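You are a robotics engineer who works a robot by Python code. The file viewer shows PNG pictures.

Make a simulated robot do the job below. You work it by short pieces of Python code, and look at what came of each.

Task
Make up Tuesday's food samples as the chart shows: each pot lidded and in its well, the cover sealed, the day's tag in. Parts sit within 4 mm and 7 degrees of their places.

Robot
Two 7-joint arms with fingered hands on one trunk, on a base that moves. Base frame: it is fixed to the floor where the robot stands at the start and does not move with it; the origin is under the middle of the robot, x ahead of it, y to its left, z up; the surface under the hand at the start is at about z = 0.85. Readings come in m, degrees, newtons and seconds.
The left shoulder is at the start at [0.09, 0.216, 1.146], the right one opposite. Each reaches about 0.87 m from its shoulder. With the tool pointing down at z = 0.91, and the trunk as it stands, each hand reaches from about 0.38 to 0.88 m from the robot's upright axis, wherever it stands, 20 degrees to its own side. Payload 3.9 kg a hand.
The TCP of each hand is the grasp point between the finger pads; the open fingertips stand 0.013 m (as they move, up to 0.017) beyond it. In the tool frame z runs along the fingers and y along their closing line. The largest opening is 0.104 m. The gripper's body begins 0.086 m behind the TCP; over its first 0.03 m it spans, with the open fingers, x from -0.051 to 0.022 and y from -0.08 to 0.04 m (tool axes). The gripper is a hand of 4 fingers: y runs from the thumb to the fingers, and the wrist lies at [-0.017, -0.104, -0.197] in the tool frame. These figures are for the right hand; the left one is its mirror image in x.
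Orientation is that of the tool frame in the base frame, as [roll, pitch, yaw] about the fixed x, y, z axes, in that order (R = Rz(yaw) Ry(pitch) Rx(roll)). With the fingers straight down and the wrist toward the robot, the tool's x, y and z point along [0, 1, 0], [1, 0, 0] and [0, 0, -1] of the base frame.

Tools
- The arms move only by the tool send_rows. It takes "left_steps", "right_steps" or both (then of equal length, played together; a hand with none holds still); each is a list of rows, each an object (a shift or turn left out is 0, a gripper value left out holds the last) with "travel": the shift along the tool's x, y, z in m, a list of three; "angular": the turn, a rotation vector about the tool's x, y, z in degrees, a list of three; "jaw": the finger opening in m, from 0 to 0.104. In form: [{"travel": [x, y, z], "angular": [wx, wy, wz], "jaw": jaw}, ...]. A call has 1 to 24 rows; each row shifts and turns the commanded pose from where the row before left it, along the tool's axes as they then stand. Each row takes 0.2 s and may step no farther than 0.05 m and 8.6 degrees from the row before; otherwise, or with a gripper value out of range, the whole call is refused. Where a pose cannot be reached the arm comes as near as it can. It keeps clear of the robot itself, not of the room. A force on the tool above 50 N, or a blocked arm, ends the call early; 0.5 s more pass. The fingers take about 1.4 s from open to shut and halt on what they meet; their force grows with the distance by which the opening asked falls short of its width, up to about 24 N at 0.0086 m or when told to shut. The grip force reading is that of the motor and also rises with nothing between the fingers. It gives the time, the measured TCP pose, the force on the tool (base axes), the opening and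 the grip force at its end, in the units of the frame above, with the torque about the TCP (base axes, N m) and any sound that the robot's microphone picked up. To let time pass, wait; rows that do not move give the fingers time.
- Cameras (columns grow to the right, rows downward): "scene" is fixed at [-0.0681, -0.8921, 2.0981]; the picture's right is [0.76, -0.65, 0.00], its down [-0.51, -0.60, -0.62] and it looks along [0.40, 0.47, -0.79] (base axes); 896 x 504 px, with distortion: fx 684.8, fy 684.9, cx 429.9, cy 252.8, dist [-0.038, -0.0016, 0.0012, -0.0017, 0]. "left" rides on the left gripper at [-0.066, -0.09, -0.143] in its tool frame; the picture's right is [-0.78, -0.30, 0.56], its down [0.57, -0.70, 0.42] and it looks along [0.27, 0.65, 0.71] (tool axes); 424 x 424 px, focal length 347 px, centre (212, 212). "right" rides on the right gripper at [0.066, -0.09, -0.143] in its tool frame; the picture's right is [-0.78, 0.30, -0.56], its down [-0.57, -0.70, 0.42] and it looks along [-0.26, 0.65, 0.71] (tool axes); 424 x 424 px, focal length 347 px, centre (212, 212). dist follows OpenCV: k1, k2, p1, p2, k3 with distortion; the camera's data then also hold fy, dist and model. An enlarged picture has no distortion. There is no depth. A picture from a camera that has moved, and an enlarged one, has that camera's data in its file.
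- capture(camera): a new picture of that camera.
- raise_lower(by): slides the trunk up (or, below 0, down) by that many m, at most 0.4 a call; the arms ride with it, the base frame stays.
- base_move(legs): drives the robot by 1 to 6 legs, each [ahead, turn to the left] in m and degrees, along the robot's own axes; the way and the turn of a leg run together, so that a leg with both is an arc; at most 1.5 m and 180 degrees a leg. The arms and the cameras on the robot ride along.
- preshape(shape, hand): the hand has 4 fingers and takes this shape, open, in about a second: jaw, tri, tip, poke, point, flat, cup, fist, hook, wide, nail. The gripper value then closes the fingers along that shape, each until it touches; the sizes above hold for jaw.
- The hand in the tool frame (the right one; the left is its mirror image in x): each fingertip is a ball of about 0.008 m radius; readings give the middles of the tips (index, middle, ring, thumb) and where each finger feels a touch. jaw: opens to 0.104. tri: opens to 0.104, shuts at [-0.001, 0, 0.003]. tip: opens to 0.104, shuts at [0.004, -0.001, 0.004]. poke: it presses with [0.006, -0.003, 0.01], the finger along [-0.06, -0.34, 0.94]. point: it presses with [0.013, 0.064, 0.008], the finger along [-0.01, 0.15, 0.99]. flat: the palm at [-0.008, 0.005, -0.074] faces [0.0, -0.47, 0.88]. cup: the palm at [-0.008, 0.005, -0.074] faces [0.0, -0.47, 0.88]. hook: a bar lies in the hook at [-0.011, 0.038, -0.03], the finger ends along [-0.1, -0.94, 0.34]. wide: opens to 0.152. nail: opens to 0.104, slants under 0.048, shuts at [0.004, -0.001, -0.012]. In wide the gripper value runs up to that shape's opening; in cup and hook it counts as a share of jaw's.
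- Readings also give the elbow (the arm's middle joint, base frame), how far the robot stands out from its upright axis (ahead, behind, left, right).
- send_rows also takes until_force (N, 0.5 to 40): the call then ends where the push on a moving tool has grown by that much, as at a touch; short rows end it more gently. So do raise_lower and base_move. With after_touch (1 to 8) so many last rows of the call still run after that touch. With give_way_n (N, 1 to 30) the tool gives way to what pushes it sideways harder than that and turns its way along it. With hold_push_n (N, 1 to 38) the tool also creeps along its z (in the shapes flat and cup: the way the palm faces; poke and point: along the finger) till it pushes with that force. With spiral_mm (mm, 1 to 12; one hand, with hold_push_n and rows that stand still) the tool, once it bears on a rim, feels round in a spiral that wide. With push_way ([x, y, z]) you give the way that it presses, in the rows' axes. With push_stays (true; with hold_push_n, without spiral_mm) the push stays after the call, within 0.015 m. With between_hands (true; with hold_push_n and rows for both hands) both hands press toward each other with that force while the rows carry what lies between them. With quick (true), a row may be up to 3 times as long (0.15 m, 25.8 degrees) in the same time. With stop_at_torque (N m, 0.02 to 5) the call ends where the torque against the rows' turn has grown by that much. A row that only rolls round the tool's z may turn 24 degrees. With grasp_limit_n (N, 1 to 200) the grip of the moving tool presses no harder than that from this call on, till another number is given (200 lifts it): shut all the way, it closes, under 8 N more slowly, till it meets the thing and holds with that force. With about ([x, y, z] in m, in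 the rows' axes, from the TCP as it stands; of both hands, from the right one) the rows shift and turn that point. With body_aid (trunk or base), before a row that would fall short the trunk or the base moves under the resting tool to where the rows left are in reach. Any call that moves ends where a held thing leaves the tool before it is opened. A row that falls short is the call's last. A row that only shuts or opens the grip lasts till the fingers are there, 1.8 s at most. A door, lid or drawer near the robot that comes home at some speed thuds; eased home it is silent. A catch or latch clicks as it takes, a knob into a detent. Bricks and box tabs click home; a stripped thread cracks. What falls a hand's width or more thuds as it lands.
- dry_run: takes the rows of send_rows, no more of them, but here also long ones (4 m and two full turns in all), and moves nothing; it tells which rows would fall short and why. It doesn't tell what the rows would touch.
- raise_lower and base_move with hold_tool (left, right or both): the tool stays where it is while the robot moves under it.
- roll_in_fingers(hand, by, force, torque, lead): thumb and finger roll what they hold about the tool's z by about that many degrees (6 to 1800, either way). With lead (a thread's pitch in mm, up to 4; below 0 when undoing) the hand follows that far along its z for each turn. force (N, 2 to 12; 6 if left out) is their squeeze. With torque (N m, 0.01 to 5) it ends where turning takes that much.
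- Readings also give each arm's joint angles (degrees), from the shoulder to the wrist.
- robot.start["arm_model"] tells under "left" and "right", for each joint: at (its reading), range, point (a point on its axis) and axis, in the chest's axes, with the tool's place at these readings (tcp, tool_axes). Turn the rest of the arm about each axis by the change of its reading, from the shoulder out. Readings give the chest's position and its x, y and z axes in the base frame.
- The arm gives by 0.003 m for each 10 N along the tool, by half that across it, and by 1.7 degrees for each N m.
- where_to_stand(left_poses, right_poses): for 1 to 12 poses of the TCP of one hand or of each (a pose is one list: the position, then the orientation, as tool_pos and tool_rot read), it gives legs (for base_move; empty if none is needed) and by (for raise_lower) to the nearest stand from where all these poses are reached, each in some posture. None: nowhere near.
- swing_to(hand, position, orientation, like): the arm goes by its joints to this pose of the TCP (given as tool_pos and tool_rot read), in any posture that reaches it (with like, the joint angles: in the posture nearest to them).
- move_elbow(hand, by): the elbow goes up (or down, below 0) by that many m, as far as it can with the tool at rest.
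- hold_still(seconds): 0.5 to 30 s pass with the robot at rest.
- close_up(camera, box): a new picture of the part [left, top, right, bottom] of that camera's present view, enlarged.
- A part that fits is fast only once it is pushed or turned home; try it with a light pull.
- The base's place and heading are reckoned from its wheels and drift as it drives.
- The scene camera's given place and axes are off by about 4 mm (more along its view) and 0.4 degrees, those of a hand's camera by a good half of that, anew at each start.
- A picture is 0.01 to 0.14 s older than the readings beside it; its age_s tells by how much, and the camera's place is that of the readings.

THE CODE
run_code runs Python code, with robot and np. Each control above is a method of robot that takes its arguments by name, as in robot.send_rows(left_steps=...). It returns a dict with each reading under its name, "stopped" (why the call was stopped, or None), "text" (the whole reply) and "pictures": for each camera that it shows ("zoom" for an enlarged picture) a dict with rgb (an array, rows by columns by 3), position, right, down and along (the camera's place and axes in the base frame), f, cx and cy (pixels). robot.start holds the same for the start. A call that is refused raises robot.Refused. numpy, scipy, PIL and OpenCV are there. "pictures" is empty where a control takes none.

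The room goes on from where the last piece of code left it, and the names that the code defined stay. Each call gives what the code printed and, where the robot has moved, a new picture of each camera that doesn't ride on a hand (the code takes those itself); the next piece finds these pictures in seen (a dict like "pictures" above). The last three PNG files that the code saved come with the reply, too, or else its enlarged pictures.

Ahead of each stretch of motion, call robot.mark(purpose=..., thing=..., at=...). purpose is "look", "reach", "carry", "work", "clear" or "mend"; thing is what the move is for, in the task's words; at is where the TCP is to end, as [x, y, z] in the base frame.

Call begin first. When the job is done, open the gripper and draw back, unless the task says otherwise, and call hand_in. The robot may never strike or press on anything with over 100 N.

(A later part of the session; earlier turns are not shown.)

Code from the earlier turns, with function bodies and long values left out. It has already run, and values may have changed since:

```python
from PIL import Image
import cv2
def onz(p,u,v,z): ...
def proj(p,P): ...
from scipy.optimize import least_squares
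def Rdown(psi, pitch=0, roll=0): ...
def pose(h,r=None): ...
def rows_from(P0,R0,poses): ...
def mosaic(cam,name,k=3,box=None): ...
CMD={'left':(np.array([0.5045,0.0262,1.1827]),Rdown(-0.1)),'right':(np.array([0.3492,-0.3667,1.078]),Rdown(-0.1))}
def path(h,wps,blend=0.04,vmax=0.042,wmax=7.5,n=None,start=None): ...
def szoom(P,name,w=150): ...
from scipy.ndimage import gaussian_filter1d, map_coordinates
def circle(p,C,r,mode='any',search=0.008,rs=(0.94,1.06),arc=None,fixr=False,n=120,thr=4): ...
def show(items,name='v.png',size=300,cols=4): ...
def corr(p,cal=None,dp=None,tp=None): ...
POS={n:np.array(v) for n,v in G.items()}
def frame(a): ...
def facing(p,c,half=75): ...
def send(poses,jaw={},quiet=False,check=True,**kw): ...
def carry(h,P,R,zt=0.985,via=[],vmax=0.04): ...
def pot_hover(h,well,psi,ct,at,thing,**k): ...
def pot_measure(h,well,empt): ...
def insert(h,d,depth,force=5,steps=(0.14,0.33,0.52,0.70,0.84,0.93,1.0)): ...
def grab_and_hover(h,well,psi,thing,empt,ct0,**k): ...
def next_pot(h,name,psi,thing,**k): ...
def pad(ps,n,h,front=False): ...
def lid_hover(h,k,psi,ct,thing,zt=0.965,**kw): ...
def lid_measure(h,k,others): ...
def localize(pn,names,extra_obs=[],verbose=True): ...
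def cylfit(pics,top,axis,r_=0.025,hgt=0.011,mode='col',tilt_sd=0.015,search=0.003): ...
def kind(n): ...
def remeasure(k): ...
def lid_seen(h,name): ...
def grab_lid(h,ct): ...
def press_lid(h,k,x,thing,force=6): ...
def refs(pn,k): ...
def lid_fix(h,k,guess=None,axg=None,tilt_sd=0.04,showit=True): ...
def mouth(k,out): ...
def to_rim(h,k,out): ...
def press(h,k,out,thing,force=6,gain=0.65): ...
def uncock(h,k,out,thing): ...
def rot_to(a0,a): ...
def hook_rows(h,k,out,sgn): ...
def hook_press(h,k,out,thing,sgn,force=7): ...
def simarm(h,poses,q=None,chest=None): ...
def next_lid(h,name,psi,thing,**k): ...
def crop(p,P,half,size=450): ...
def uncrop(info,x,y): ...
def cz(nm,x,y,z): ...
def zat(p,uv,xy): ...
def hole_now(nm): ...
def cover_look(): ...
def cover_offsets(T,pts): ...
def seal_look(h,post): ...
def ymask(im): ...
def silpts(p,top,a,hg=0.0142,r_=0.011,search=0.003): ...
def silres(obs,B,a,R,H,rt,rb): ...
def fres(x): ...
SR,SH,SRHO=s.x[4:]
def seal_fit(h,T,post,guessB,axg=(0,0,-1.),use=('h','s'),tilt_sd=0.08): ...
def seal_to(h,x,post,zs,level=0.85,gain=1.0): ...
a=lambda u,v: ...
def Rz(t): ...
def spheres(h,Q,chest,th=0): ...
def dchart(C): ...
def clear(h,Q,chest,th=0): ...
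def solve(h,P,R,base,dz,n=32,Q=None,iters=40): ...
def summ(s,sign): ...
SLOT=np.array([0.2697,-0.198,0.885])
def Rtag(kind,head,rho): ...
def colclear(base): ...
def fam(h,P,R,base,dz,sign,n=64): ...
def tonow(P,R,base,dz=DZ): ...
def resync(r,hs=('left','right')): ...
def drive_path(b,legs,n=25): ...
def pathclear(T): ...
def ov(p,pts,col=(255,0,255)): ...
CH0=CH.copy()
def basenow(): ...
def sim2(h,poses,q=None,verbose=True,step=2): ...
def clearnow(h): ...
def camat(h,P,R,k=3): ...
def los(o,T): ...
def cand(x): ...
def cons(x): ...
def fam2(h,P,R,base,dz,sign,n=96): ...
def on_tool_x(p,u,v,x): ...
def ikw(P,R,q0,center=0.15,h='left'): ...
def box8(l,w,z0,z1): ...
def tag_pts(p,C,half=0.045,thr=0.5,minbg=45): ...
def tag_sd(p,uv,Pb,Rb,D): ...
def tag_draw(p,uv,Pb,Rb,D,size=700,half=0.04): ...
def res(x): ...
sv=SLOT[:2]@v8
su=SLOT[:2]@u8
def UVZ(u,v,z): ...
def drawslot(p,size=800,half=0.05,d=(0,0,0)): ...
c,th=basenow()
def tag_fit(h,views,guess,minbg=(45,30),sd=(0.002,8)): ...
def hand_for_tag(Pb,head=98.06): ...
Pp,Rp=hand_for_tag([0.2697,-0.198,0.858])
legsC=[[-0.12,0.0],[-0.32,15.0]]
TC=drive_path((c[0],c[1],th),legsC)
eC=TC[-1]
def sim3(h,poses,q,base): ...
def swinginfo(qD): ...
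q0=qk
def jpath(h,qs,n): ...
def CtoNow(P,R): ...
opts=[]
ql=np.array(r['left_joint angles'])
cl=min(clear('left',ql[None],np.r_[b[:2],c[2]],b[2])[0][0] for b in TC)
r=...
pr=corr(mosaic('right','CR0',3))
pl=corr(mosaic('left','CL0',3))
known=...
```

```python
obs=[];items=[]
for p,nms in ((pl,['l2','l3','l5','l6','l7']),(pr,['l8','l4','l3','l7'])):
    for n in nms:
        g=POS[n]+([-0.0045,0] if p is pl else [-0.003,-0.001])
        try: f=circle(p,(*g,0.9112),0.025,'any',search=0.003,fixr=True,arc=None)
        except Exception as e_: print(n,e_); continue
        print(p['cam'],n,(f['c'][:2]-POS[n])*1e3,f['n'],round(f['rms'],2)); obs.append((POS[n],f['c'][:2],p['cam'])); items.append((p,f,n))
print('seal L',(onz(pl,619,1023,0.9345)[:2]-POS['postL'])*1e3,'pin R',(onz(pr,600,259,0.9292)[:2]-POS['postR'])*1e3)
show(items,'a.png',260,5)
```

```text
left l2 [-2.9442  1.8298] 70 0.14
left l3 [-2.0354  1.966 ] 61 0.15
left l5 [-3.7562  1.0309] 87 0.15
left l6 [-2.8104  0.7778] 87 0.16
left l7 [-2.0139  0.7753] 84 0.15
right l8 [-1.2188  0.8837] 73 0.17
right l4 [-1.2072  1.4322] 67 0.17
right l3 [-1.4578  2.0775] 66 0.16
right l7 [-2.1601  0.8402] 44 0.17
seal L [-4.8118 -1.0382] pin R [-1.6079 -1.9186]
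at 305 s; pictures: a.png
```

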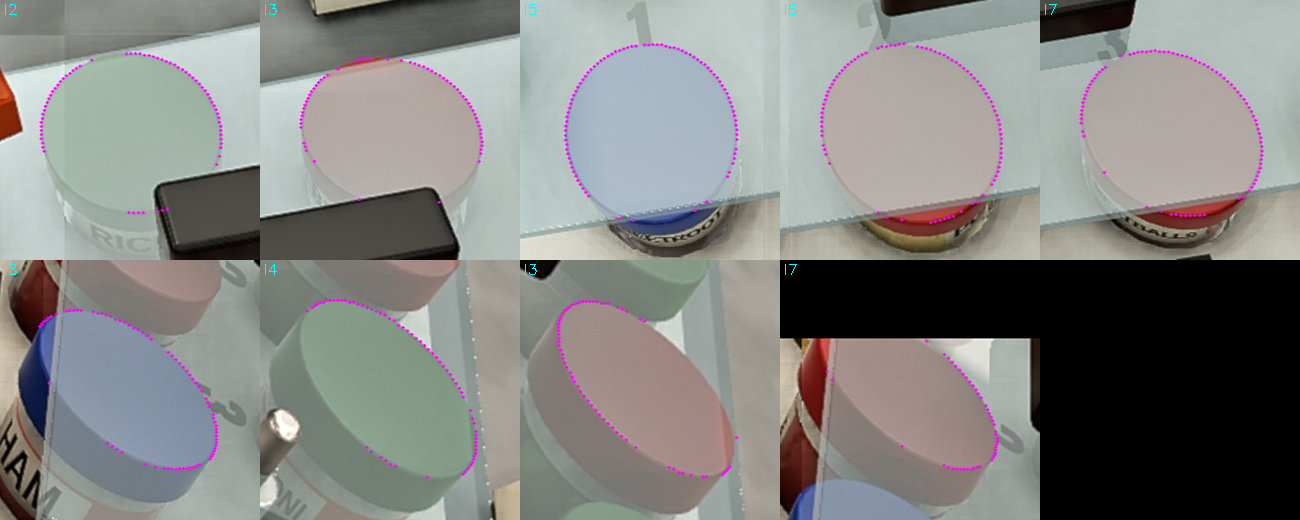

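```python
Aw=np.array([o[0] for o in obs]); Bw=np.array([o[1] for o in obs]); cA=Aw.mean(0)
s=least_squares(lambda x:((Aw-cA)@Rz(x[2])[:2,:2].T+cA+x[:2]-Bw).ravel()*1e3,np.zeros(3),x_scale=[1e-3,1e-3,1]); print(s.x,np.abs(s.fun).max())
DR_R=Rz(s.x[2]); DR_t=np.r_[cA+s.x[:2],0]-DR_R@np.r_[cA,0]
def W2O(P): P=np.array(P,float); return (DR_R@np.r_[P[:2],0]+DR_t)[:2] if len(P)==2 else DR_R@P+DR_t
POSW={k:v.copy() for k,v in POS.items()}
for k in POS: POS[k]=W2O(POSW[k])
SLOTW=SLOT.copy(); SLOT=W2O(SLOTW); CH=np.array([W2O(x) for x in CH0]); HEAD=98.06+s.x[2]
corr0=corr
def corr(p,cal=None,dp=None,tp=None):
    q=corr0(p,cal,dp,tp)
    if p['cam']=='scene': q.update(position=DR_R@q['position']+DR_t,right=DR_R@q['right'],down=DR_R@q['down'],along=DR_R@q['along'])
    return q
print(POS['postR'],SLOT,HEAD)
# seal in the right hand
ph=corr(mosaic('right','tmpR',6,(3,6,1,4))); xs=seal_fit('right',{'h':ph},POS['postR'],(-0.0008,0.0008,0.0146),use=('h',))
Pp,Rp=hand_for_tag([*SLOT[:2],0.858],HEAD)
for off in ([0,0,0.05],[-0.01,0,0.07],[-0.02,0,0.1]):
    c_=camat('left',Pp+off,Rp); print(off,proj(c_,[np.r_[POS['postR'],0.935],np.r_[SLOT[:2]+[0.004,-0.026],0.866]]).round(0).tolist())
```

```text
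[-0.0022  0.0013  0.681 ] 0.6145270852383478
[ 0.4038 -0.337 ] [ 0.2675 -0.198   0.885 ] 98.74098726405248
   shoulder right [-2.95 -2.95] 0 nan
   mouth-post mm [ -10.1447 -249.8363] z 0.9878 tilt [0.0008 0.0294] med 0.04 in tool [ 0.0165 -0.4238 13.1813] [ 0.0025  0.0294 -0.9996] [49, 37]
[0, 0, 0.05] [[1062.0, 257.0], [829.0, 964.0]]
[-0.01, 0, 0.07] [[1040.0, 308.0], [825.0, 963.0]]
[-0.02, 0, 0.1] [[1021.0, 379.0], [825.0, 978.0]]
at 305 s; pictures: 1243_zoom.png, 1244_zoom.png, 1245_zoom.png
```

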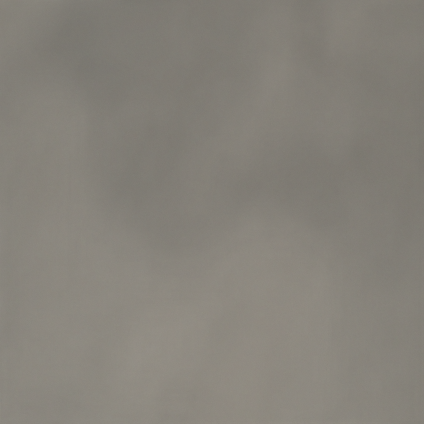

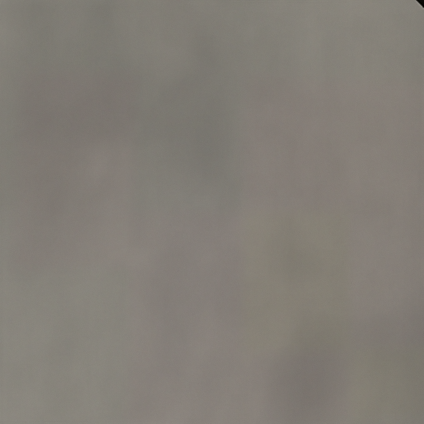

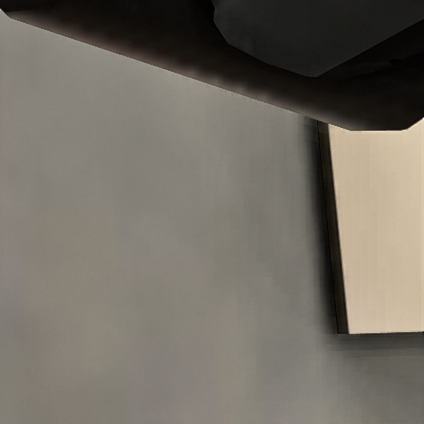

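```python
post=POS['postR']
Pt,Rt=ph['tool']; mT=Rt.T@(xs[:3]-Pt); aT=Rt.T@frame([xs[3],xs[4],1])[:,2]
R_=Rdown(70); R_=rot_to(R_@aT,np.array([0,0,1.]))@R_; PH=np.r_[post,0.9355]-R_@mT; print(PH)
wr=[(np.r_[PH[:2]+[0,-0.01],0.985],R_),(PH+[0,0,0.008],R_)]
wl=[(Pp+[-0.005,0.005,0.11],Rp),(Pp+[-0.002,0,0.055],Rp)]
n=max(len(path('left',wl,0.04,0.036)),len(path('right',wr,0.035,0.036)))
psr=path('right',wr,0.035,n=n)+[(PH+[0,0,0.002],R_),(PH,R_)]; psl=path('left',wl,0.04,n=n+2)
robot.mark(purpose='carry',thing='right yellow seal',at=[float(x) for x in PH])
r=send({'right':psr,'left':psl}); print(r['left_touch'],r['right_touch'])
def look2(post):
    T={'h':corr(mosaic('right','tmpR',6,(3,6,1,4)))}
    c_=camat('left',*pose('left'),k=6); u,v=proj(c_,np.r_[post,0.935]); j=int(np.clip(round(u/424)-1,0,4)); i=int(np.clip(round(v/424)-1,0,4))
    T['s']=corr(mosaic('left','tmpL',6,(i,i+2,j,j+2))); T['c']=corr(szoom((*post,0.935),'tmp',110))
    Image.fromarray(np.hstack([crop(T[nm],np.r_[post,0.932],half,560)[0] for nm,half in(('h',330),('s',210),('c',110))])).save('v.png'); return T
T=look2(post)
```

```text
[ 0.4038 -0.337   0.9487]
t 308.0 stopped None {}
  right [0.4046, -0.3382, 0.9497] [178.3, 0.0, 159.8] F [-1.4, 0.0, -0.1] T [0.01, -0.04, -0.05] w 0.0139 g 6.4 q [34.8, 31.2, -31.7, 94.3, 57.7, -68.5, -18.6]
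  left [0.2669, -0.1983, 0.9425] [175.7, 22.7, 94.3] F [-0.3, 0.1, 0.1] T [0.0, -0.02, -0.02] w 0.0 g 11.6 q [78.6, 71.6, -98.5, 117.3, -145.8, 30.1, -78.9]
[[-0.0076, 0.0031, 0.0047], [0.0107, 0.0014, 0.0044], None, [0.0009, -0.0027, 0.0036]] [[0.0056, 0.0093, 0.0039], [-0.0086, 0.0078, 0.0032], None, [-0.0001, -0.0112, 0.0026]]
at 308 s; pictures: scene, v.png
```

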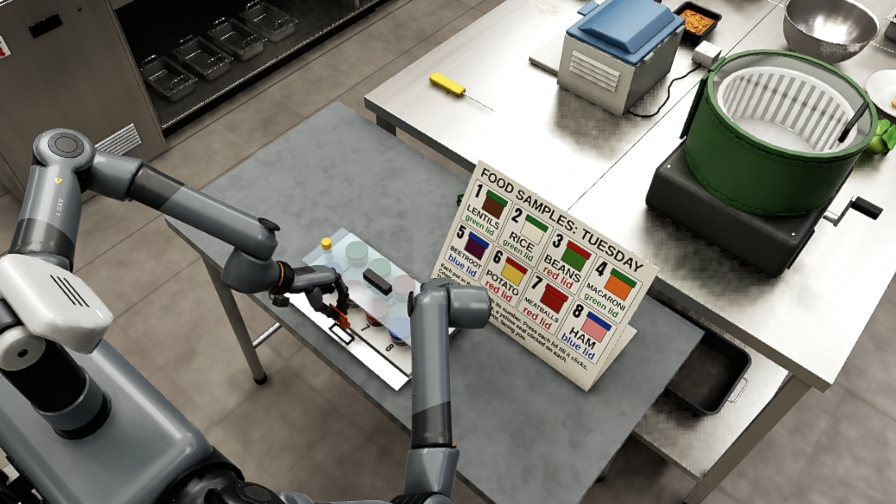

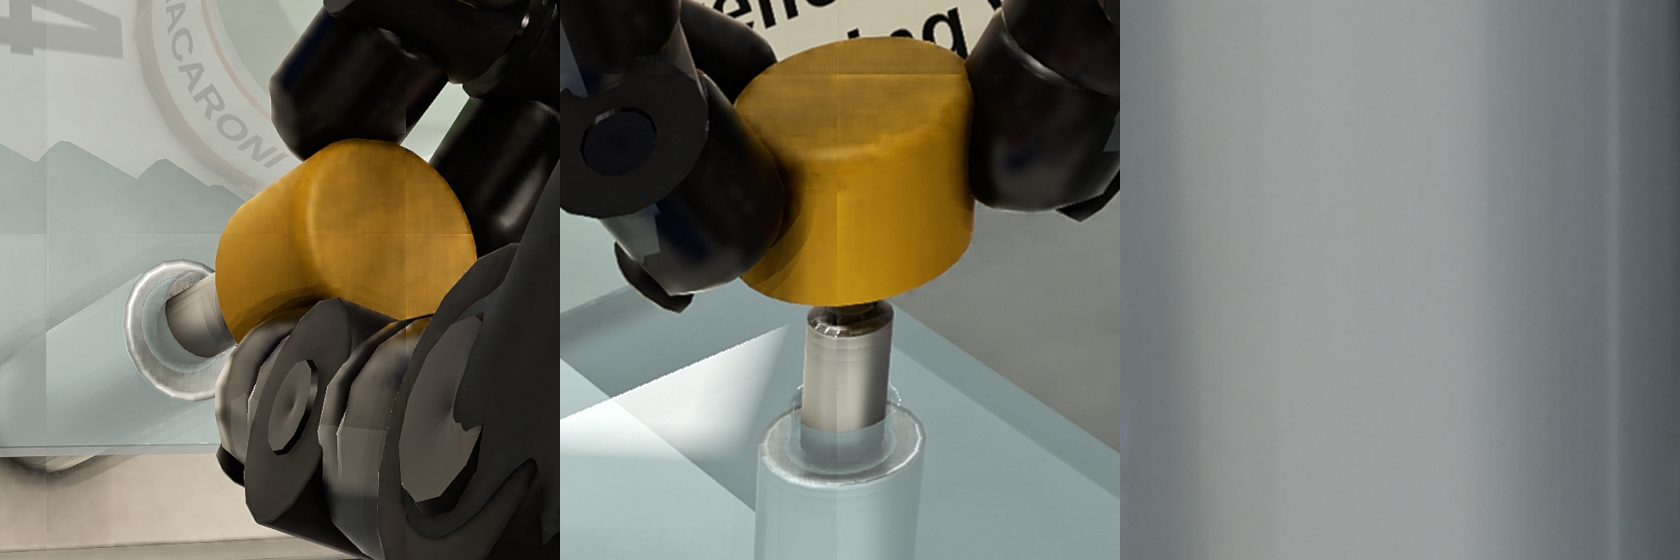

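```python
def seal_fit2(T,post,x0,draw=True):
    cams=[];its=[]
    for nm in ('h','s'):
        q=T[nm]; q2=dict(q); off=REG.get(nm,np.zeros(2))
        try:
            f=circle(q,(*(post+off),0.9135),0.008,'dark',search=0.002,fixr=True,arc=facing(q,post,80),n=80,thr=2); print('   shoulder',q['cam'],(f['c'][:2]-post)*1e3,f['n'],round(f['rms'],2))
            if f['n']>=25: off=f['c'][:2]-post; REG[nm]=off; its.append((q,f,'sh'))
        except Exception: pass
        q2['position']=q['position']-np.r_[off,0]; cams.append(q2)
    x=x0.copy()
    for itn in range(3):
        a=frame([x[3],x[4],1])[:,2]; ob=sum([silpts(q,x[:3]+(SH-0.0008)*a,a,hg=SH-0.0018,search=0.0025 if itn==0 else 0.001) for q in cams],[])
        s=least_squares(lambda x:np.r_[silres(ob,x[:3],[x[3],x[4],1],SR,SH,SRHO,SRHO),(x[3:]-x0[3:])/0.08*0.4,(x[:3]-x0[:3])/0.003*0.4],x,x_scale=[1e-3]*3+[0.02]*2,loss='cauchy',f_scale=0.2); x=s.x
    a=frame([x[3],x[4],1])[:,2]; Pt,Rt=T['h']['tool']
    print('   mouth-post mm',(x[:2]-post)*1e3,'z %.4f'%x[2],'tilt',x[3:],'med %.2f'%np.median(np.abs(s.fun)),'in tool',Rt.T@(x[:3]+np.r_[REG.get('h',np.zeros(2)),0]-Pt)*1e3,[len(o[1]) for o in ob])
    if draw:
        tiles=[]; th_=np.linspace(0,6.28,90); Rf=frame(a)
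        for q,half in zip(cams,(330,210)):
            t,(u,v,k,size)=crop(q,np.r_[post,0.93],half,700); f=lambda P:(proj(q,P)-[u,v])*k+size/2
            cir=lambda r_,z:np.c_[r_*np.cos(th_),r_*np.sin(th_),z+0*th_]
            for Pts,col in ((x[:3]+cir(SR,0.0007)@Rf.T,(255,0,255)),(x[:3]+cir(SR,SH-0.0007)@Rf.T,(255,0,255)),(np.r_[post,0]+cir(0.008,0.9135),(0,0,255)),(np.r_[post,0]+cir(0.0038,0.9292),(0,255,0))):
                for p_ in f(Pts): cv2.circle(t,tuple((p_*8).astype(int)),8,col,-1,cv2.LINE_AA,3)
            tiles.append(t)
        Image.fromarray(np.hstack(tiles)).save('v.png')
    return x
REG={}
Pt,Rt=T['h']['tool']; a=Rt@aT; xs=seal_fit2(T,post,np.r_[Pt+Rt@mT,a[:2]/a[2]]); print(r['right_fingertips'])
```

```text
shoulder right [-0.5452 -0.321 ] 72 0.09
   shoulder left [-0.9266 -0.8371] 57 0.09
   mouth-post mm [ 2.166  -1.0851] z 0.9344 tilt [0.0107 0.0484] med 0.17 in tool [-0.8237 -0.4474 15.1296] [46, 38, 45, 56]
[[0.0081, 0.0138, 0.0035], [-0.011, 0.0127, 0.0037], [-0.03, -0.0044, -0.0631], [-0.0009, -0.0157, 0.0031]]
at 308 s; pictures: v.png
```

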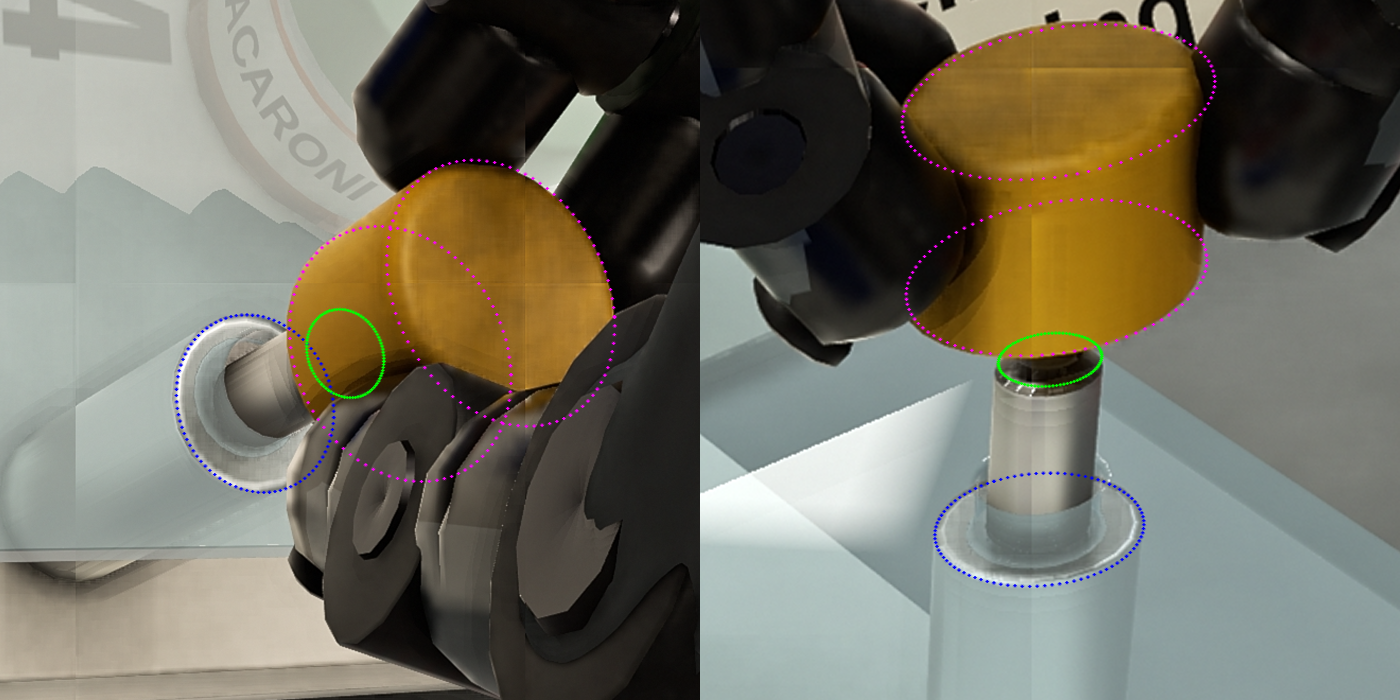

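```python
robot.mark(purpose='work',thing='right yellow seal',at=[float(post[0]),float(post[1]),0.933])
ps=seal_to('right',xs,post,[0.9335,0.9325,0.932,0.932],level=0.85,gain=0.8)
r=send({'right':ps},{'right':0.0083}); print(r['right_touch'],r['right_fingertips'])
T=look2(post); x0=xs.copy(); x0[:3]=np.r_[post,0.932]; x0[3:]*=0.3; xs=seal_fit2(T,post,x0)
```

```text
t 309.3 stopped None {}
  right [0.4012, -0.3357, 0.9467] [176.1, -0.3, 159.8] F [-0.7, 0.2, 0.2] T [-0.01, 0.0, 0.03] w 0.013 g 13.9 q [33.1, 31.2, -30.9, 95.4, 58.2, -66.6, -19.4]
[[0.0054, 0.0102, 0.0042], [-0.0081, 0.0077, 0.0031], None, [0.0006, -0.0105, 0.0016]] [[0.0081, 0.0138, 0.0035], [-0.0113, 0.0117, 0.0035], [-0.0296, -0.004, -0.0654], [-0.0009, -0.0157, 0.0031]]
   shoulder right [-0.694  -0.4306] 68 0.08
   shoulder left [-1.1373 -0.8406] 53 0.1
   mouth-post mm [-1.4457  0.4387] z 0.9329 tilt [0.0433 0.0322] med 0.12 in tool [-0.0433 -1.4839 13.5918] [40, 36, 34, 49]
at 309 s; pictures: scene, v.png
```

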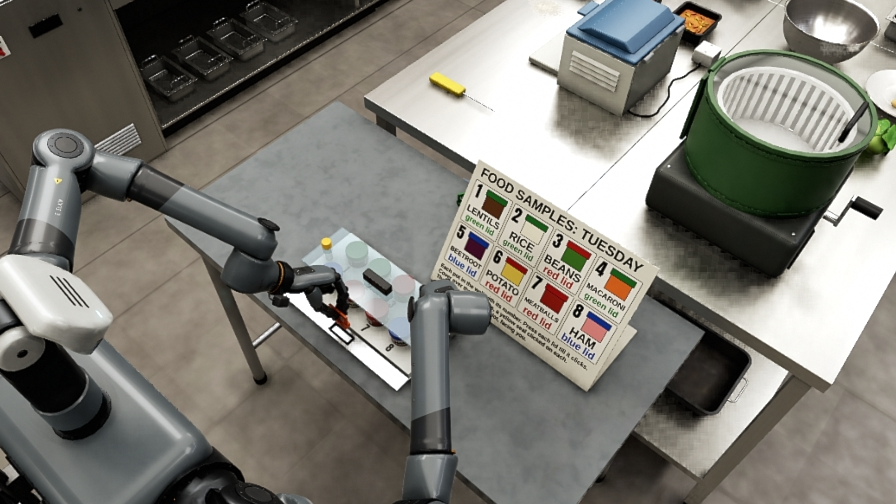

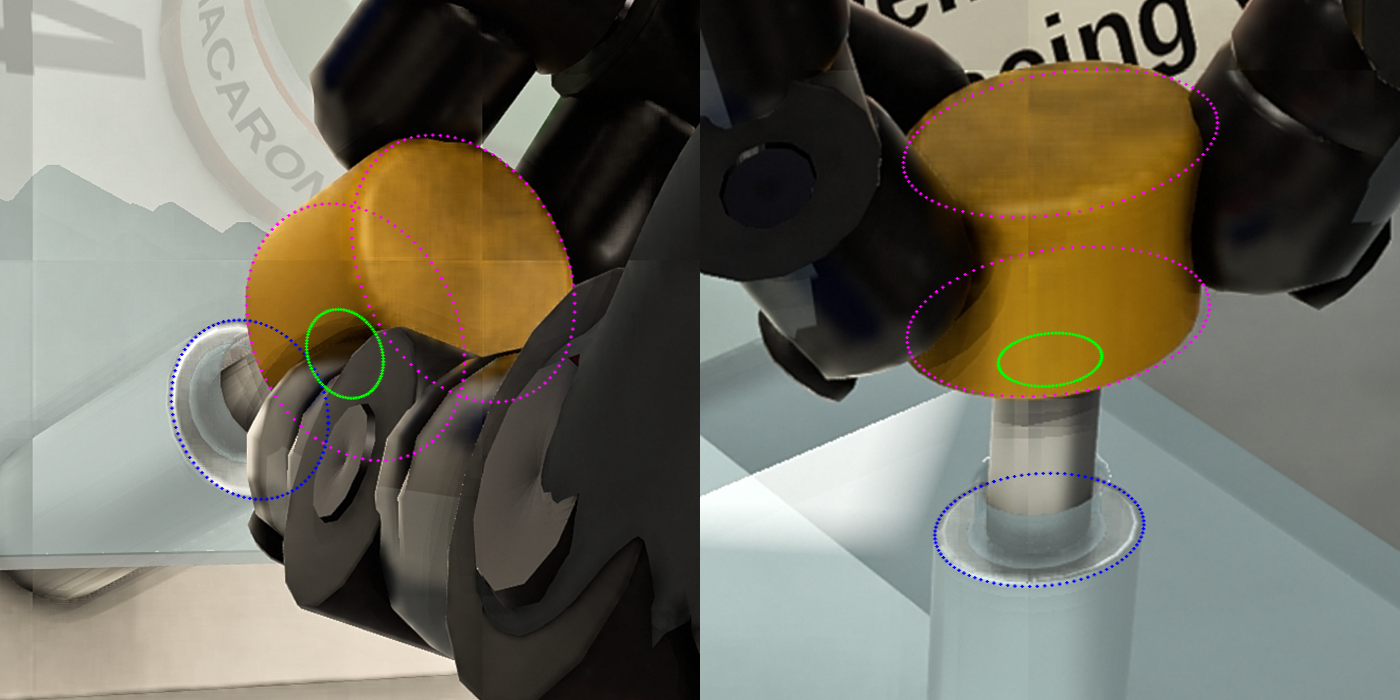

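```python
from scipy.ndimage import map_coordinates
def yel_pts(p,C,half=0.02,minbg=70):
    im=p['rgb'].astype(float); u,v=proj(p,C); d=(np.array(C)-p['position'])@p['along']; hw=int(half*p['f']/d)
    x0,y0=max(int(u)-hw,0),max(int(v)-hw,0); t=cv2.GaussianBlur(im[y0:int(v)+hw,x0:int(u)+hw],(0,0),0.8)
    ch=(t[...,0]-t[...,2])/(t[...,0]+t[...,2]+12); m=((ch>0.36)&(t[...,0]>45)).astype(np.uint8); m=cv2.morphologyEx(m,cv2.MORPH_OPEN,np.ones((5,5)))
    cc=max(cv2.findContours(m,cv2.RETR_EXTERNAL,cv2.CHAIN_APPROX_NONE)[0],key=len)[:,0].astype(float)
    sm=gaussian_filter1d(cc,3,axis=0,mode='wrap'); tg=np.roll(sm,-2,0)-np.roll(sm,2,0); tg/=np.linalg.norm(tg,axis=1,keepdims=True)+1e-9; nn=np.c_[-tg[:,1],tg[:,0]]
    if map_coordinates(m.astype(float),(sm+3*nn)[:,::-1].T,order=1).mean()>0.5: nn=-nn
    s=np.arange(-4,4.01,0.25); out=[]; dark=[]; rg=t[...,0]-t[...,2]
    for a,n in zip(sm[::3],nn[::3]):
        pr_=map_coordinates(rg,(a+s[:,None]*n)[:,::-1].T,order=1,mode='nearest'); bg=map_coordinates(t[...,2],(a+6*n)[::-1,None],order=1,mode='nearest')[0]
        mid=0.5*(pr_[:4].mean()+pr_[-4:].mean()); k=np.argmax(pr_<mid)
        if k>0 and pr_[:4].mean()-pr_[-4:].mean()>30: (out if bg>minbg else dark).append(a+n*(s[k-1]+0.25*(pr_[k-1]-mid)/(pr_[k-1]-pr_[k]))+[x0,y0])
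    return np.array(out),np.array(dark).reshape(-1,2)
def seal_hull(p,B,a,R=None,H=None):
    R=R or SR; H=H or SH; th_=np.linspace(0,2*np.pi,72,endpoint=False); Pts=[]
    for ph_ in np.radians([0,30,60,90]):
        rr=R-SRHO+SRHO*np.cos(ph_)
        for z in (SRHO-SRHO*np.sin(ph_),H-SRHO+SRHO*np.sin(ph_)): Pts.append(np.c_[rr*np.cos(th_),rr*np.sin(th_),z+0*th_])
    q=proj(p,B+np.vstack(Pts)@frame(a).T); return q[cv2.convexHull(q.astype(np.float32),returnPoints=False)[:,0]]
def hull_sd(hull,uv):
    e=np.roll(hull,-1,0)-hull; n=np.c_[e[:,1],-e[:,0]]; n/=np.linalg.norm(n,axis=1,keepdims=True)+1e-12
    if ((hull.mean(0)-hull[0])@n[0])>0: n=-n
    return ((uv[:,None]-hull)*n).sum(-1).max(1)
def seal_fit3(T,post,x0):
    cams=[]
    for nm in ('h','s'):
        q=T[nm]; q2=dict(q); off=REG.get(nm,np.zeros(2))
        try:
            f=circle(q,(*(post+off),0.9135),0.008,'dark',search=0.0015,fixr=True,arc=facing(q,post,80),n=80,thr=2)
            if f['n']>=35: off=f['c'][:2]-post; REG[nm]=off
        except Exception: pass
        q2['position']=q['position']-np.r_[off,0]; cams.append(q2)
    UV=[yel_pts(q,x0[:3]+[0,0,0.008]) for q in cams]
    def res(x):
        o=[]
        for q,(uv,dk) in zip(cams,UV):
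            hull=seal_hull(q,x[:3],[x[3],x[4],1]); k=((x[:3]-q['position'])@q['along'])/q['f']*1e3
            o+=[hull_sd(hull,uv)*k,np.maximum(hull_sd(hull,dk),0)*k]
        return np.concatenate(o+[x[3:]/0.08*0.2])
    x=x0.copy()
    for fs in (0.5,0.1): s=least_squares(res,x,x_scale=[1e-3]*3+[0.02]*2,loss='cauchy',f_scale=fs,diff_step=None); x=s.x
    Pt,Rt=T['h']['tool']; print('   mouth-post mm',(x[:2]-post)*1e3,'z %.4f'%x[2],'tilt',x[3:],'rms %.2f'%np.sqrt(np.mean(np.minimum(s.fun**2,0.25))),'in tool',Rt.T@(x[:3]+np.r_[REG['h'],0]-Pt)*1e3,[len(u[0]) for u in UV],{k:v*1e3 for k,v in REG.items()})
    tiles=[]
    for q,(uv,dk),half in zip(cams,UV,(300,190)):
        t,(u,v,k,size)=crop(q,np.r_[post,0.93],half,700); f=lambda w:(w-[u,v])*k+size/2
        cv2.polylines(t,[(f(seal_hull(q,x[:3],[x[3],x[4],1]))*8).astype(np.int32)],True,(0,255,255),1,cv2.LINE_AA,3)
        for w,col in ((uv,(255,0,255)),(dk,(255,0,0))):
            for p_ in f(w): cv2.circle(t,tuple((p_*8).astype(int)),9,col,-1,cv2.LINE_AA,3)
        tiles.append(t)
    Image.fromarray(np.hstack(tiles)).save('v.png'); return x
print(SR,SH,SRHO); xs=seal_fit3(T,post,xs)
```

```text
0.010912790267300992 0.01618337268213668 0.0011374878374127853
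   mouth-post mm [-0.8719  0.9729] z 0.9331 tilt [-0.0062  0.0266] rms 0.18 in tool [-0.3984 -0.7685 13.399 ] [92, 88] {'h': array([-0.6913, -0.4311]), 's': array([-1.1357, -0.8394])}
at 309 s; pictures: v.png
```

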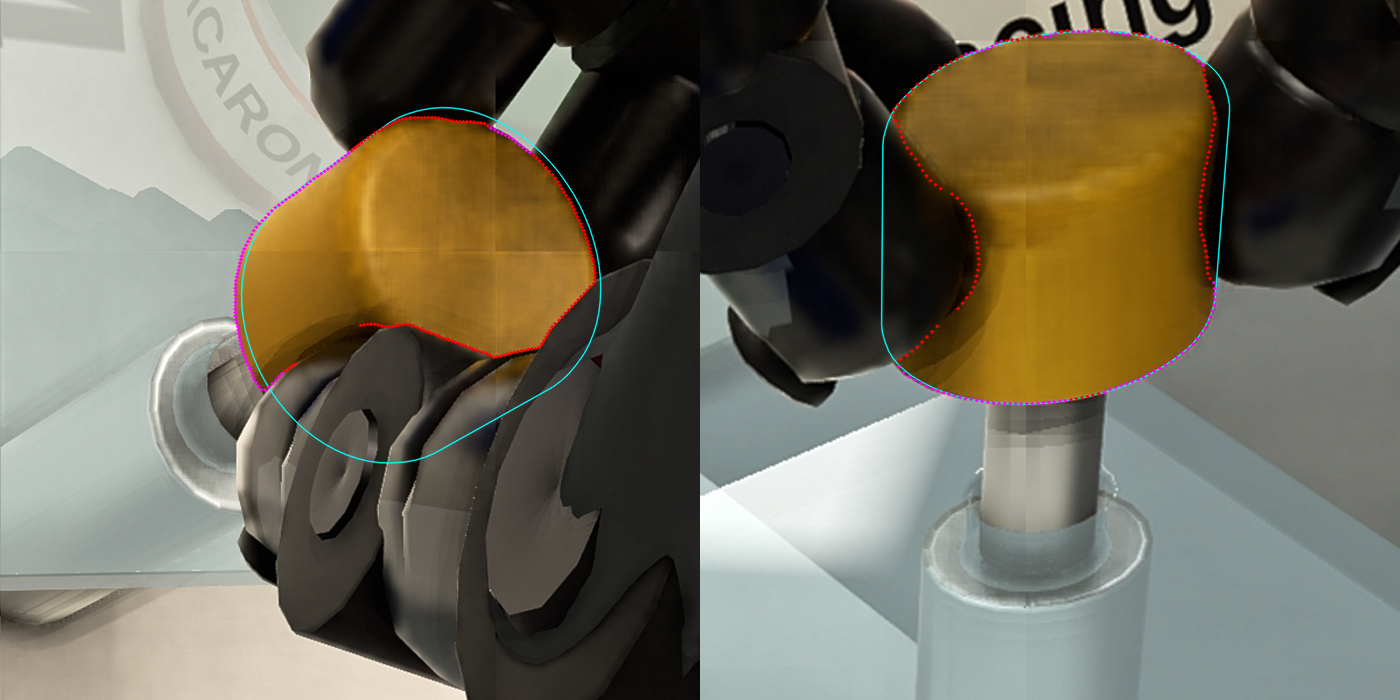

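```python
ps=seal_to('right',xs,post,[0.932,0.931,0.929,0.927,0.925,0.923],level=0.5,gain=0.65)
r=send({'right':ps},until_force=4); print(r['right_touch'])
T=look2(post); x0=xs.copy(); x0[:3]=np.r_[post,r['right_tool_pos'][2]-0.0136]; xs=seal_fit3(T,post,x0)
```

```text
t 310.9 stopped None {}
  right [0.4025, -0.3373, 0.9358] [175.4, -0.9, 159.9] F [-0.7, -1.2, 0.8] T [0.0, -0.02, -0.02] w 0.013 g 13.3 q [32.4, 30.8, -30.9, 94.0, 58.9, -65.3, -20.9]
[[0.0061, 0.0103, 0.0043], [-0.0077, 0.0088, 0.0033], None, [0.0, -0.0093, 0.0019]]
   mouth-post mm [-0.0937  0.1305] z 0.9213 tilt [0.0165 0.0328] rms 0.07 in tool [-0.2659 -1.0531 14.2708] [90, 97] {'h': array([-0.6913, -0.4311]), 's': array([-1.131 , -0.8967])}
at 311 s; pictures: scene, v.png
```

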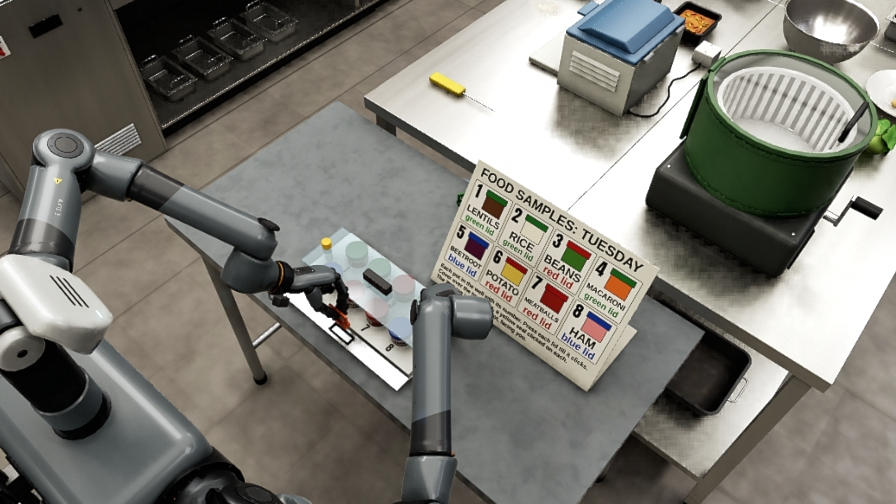

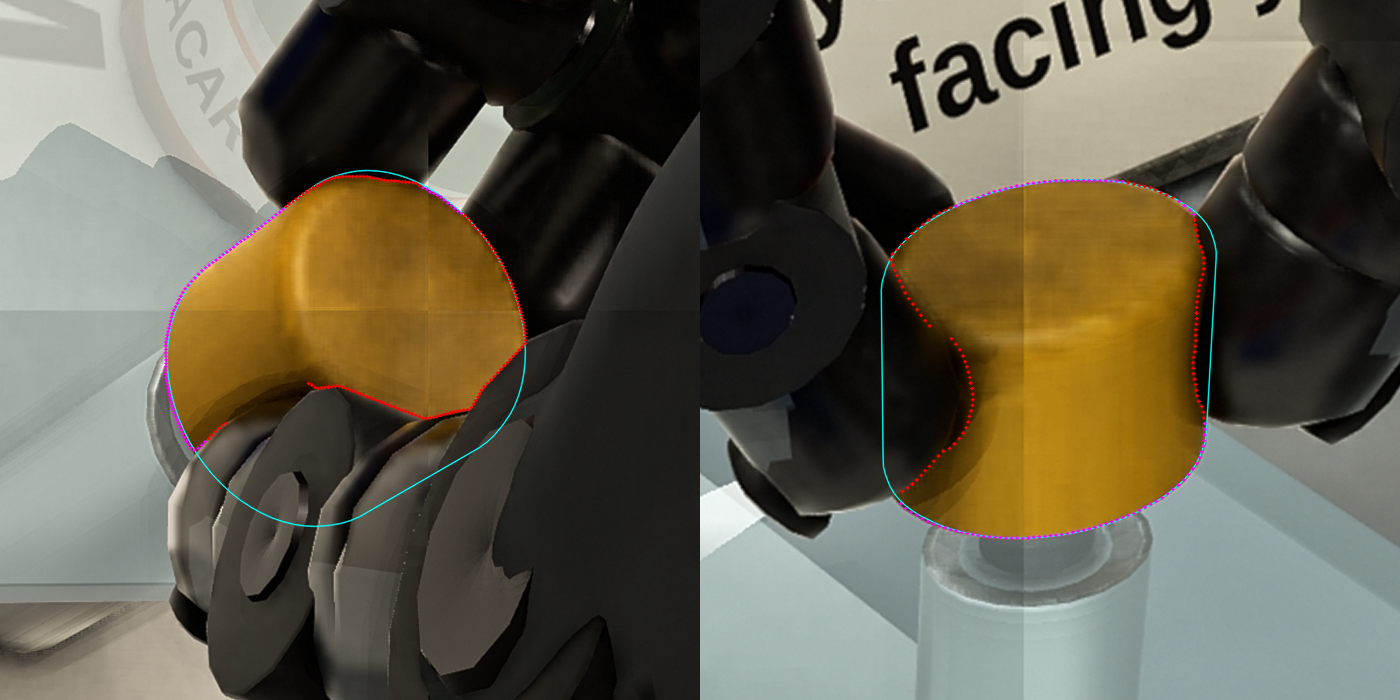

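```python
P,R=CMD['right']
r=send({'right':[(P-[0,0,d],R) for d in (0.002,0.004,0.0055,0.007,0.0085,0.0095)]},until_force=14); print(r['right_touch'],r['right_fingertips'],r.get('heard'))
T=look2(post); x0=xs.copy(); x0[:3]=np.r_[post,0.919]; xs=seal_fit3(T,post,x0)
```

```text
t 312.4 stopped None {}
  right [0.4027, -0.3371, 0.9325] [175.2, -0.7, 159.9] F [-0.8, -1.1, 8.2] T [-0.04, 0.03, -0.02] w 0.012 g 12.8 q [32.2, 30.7, -31.0, 93.5, 58.8, -64.6, -21.4]
[[0.0071, 0.0093, 0.0032], [-0.0077, 0.0078, 0.0016], None, [-0.0003, -0.011, 0.002]] [[0.0081, 0.0138, 0.0035], [-0.0111, 0.0119, 0.0027], [-0.0296, -0.004, -0.0654], [-0.0009, -0.0157, 0.0031]] None
   mouth-post mm [-0.0627  0.417 ] z 0.9198 tilt [-0.021   0.0016] rms 0.19 in tool [-0.7066 -0.4588 12.3549] [92, 87] {'h': array([-0.6913, -0.4311]), 's': array([-2.3213, -1.0676])}
at 312 s; pictures: scene, v.png
```

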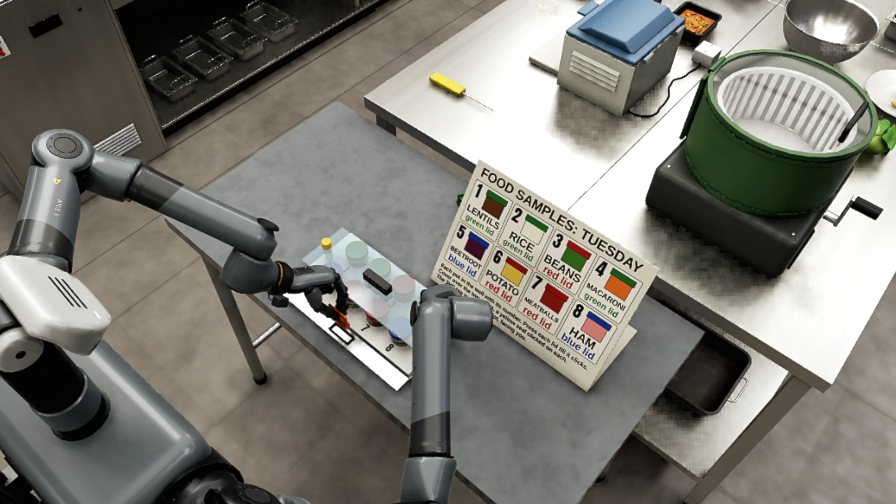

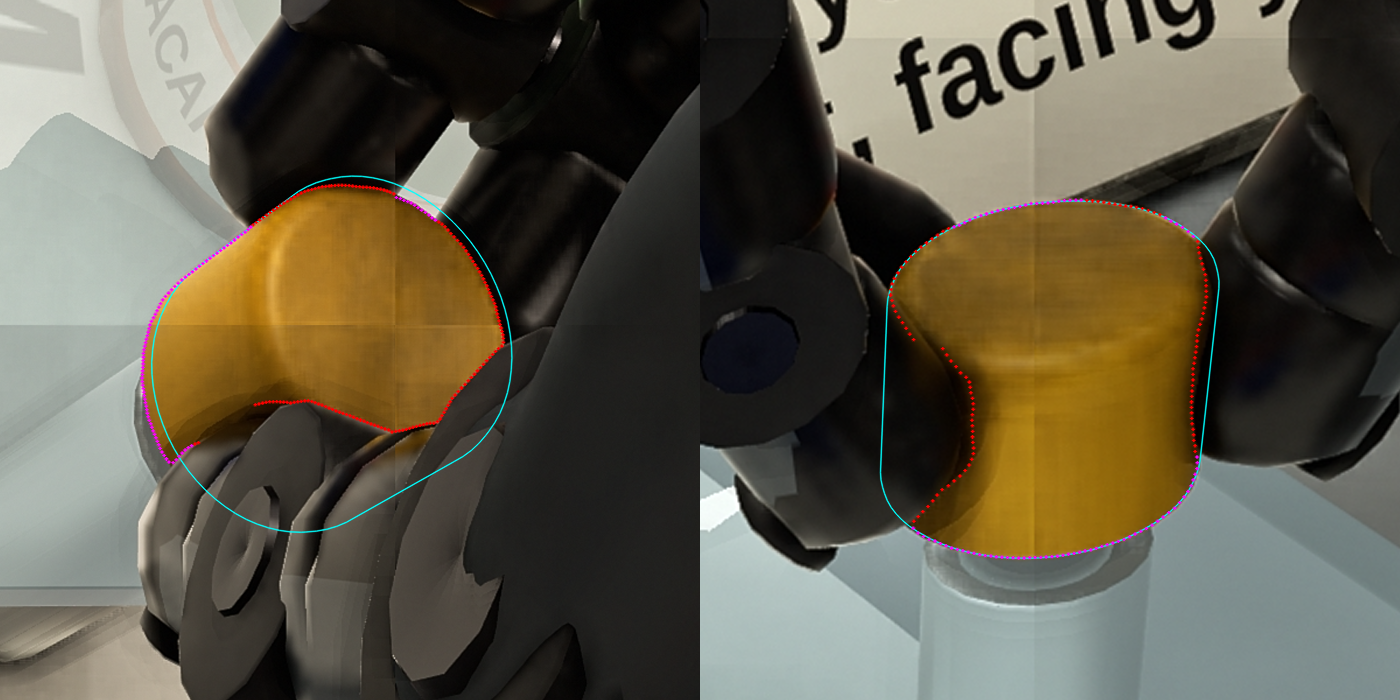

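```python
P,R=CMD['right']
r=send({'right':[(P-[0,0,d],R) for d in (0.0015,0.003,0.0045,0.0055)]},until_force=8); print(r['right_touch'],r['right_fingertips'],r.get('heard'))
REG['s']=np.array([-0.00113,-0.00087])
T=look2(post)
```

```text
t 313.7 stopped None {'heard': 'snap'}
  right [0.4023, -0.3391, 0.9294] [175.2, -0.6, 159.9] F [0.0, -2.4, 12.5] T [-0.12, 0.05, -0.05] w 0.0148 g 18.0 q [32.1, 30.6, -31.1, 93.2, 58.7, -64.3, -21.7]
   SOUND heard snap
[[0.0066, 0.0088, 0.0029], [-0.0077, 0.0071, 0.0009], None, [0.0005, -0.0117, 0.004]] [[0.008, 0.0136, 0.0028], [-0.0111, 0.0119, 0.0027], [-0.0296, -0.004, -0.0654], [0.0002, -0.0151, 0.0015]] snap
at 314 s; pictures: scene, v.png
```

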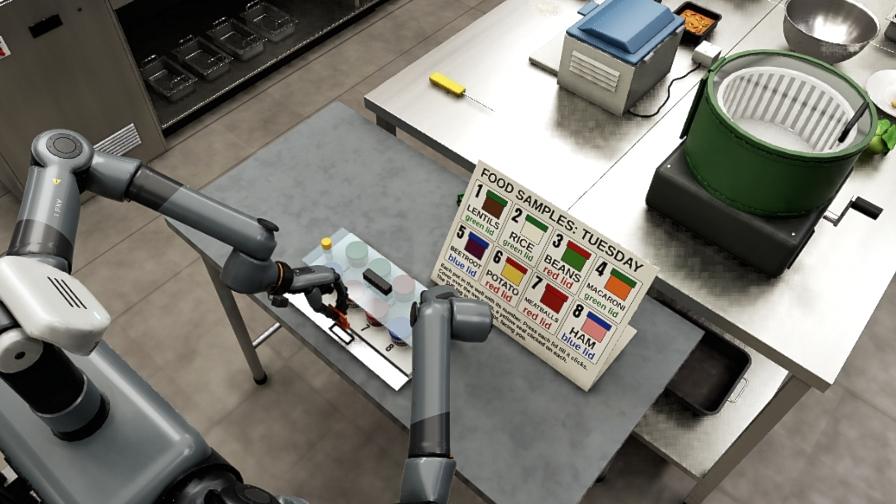

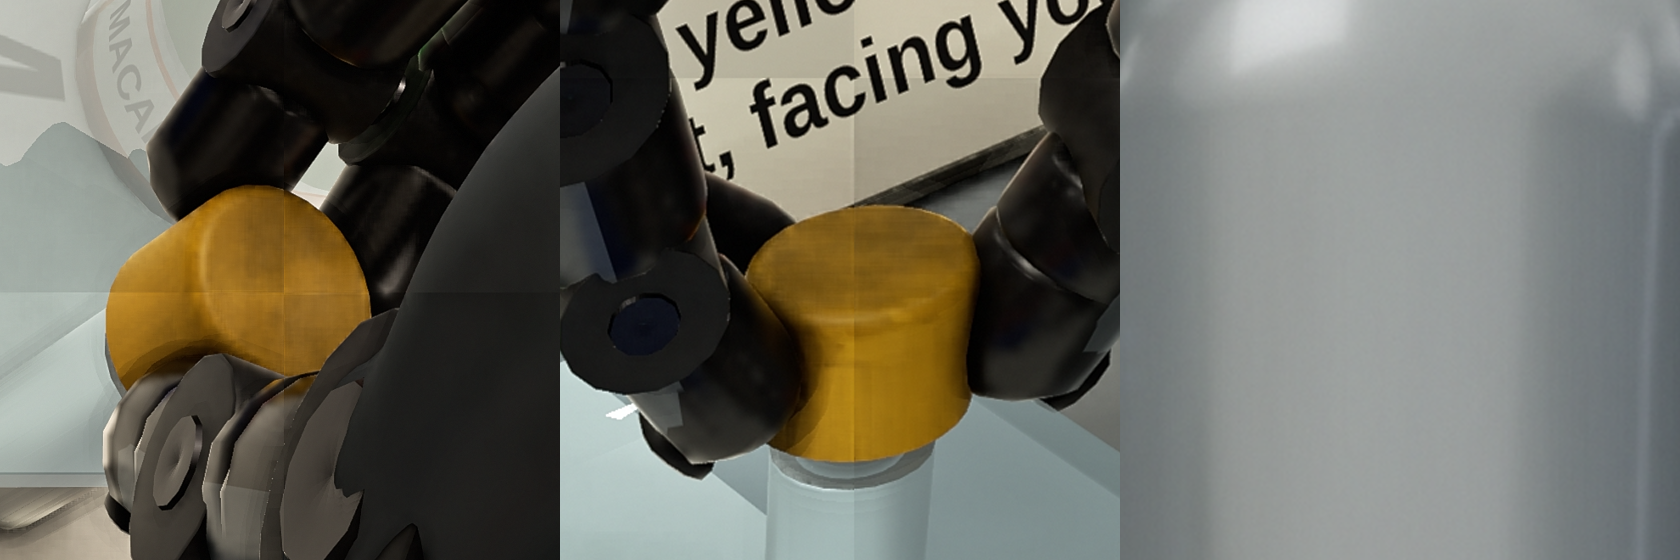

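```python
P,R=CMD['right']; print(P,pose('right')[0])
PK=np.array([0.37,-0.47,1.0]); RK=Rdown(80); print(proj(camat('right',PK,RK),[np.r_[SLOT[:2],0.866],np.r_[SLOT[:2],0.93]]))
P1=P+[0,0,0.008]
ps=[(P1,R),(P1,R),(P1+[0,0,0.002],R)]+path('right',[(P1+[0,0,0.05],R),(PK,RK)],blend=0.03,start=(P1+[0,0,0.002],R))
robot.mark(purpose='clear',thing='right yellow seal',at=[float(x) for x in PK])
r=send({'right':ps},{'right':{1:0.04}})
pr=corr(mosaic('right','CR1',3)); pl=corr(mosaic('left','CL1',3)); Image.fromarray(pr['rgb']).save('a.png'); Image.fromarray(pl['rgb']).save('b.png')
```

```text
[ 0.4026 -0.3375  0.9212] [ 0.4023 -0.3391  0.9294]
[[330.7597 195.227 ]
 [396.3154  57.3042]]
t 317.0 stopped None {}
  right [0.3688, -0.4689, 1.0007] [179.9, 0.0, 169.9] F [0.8, 0.2, 0.7] T [0.01, 0.0, -0.01] w 0.0413 g 0.0 q [25.3, 47.4, -16.8, 107.8, 77.1, -80.3, -32.9]
at 317 s; pictures: scene, a.png, b.png
```

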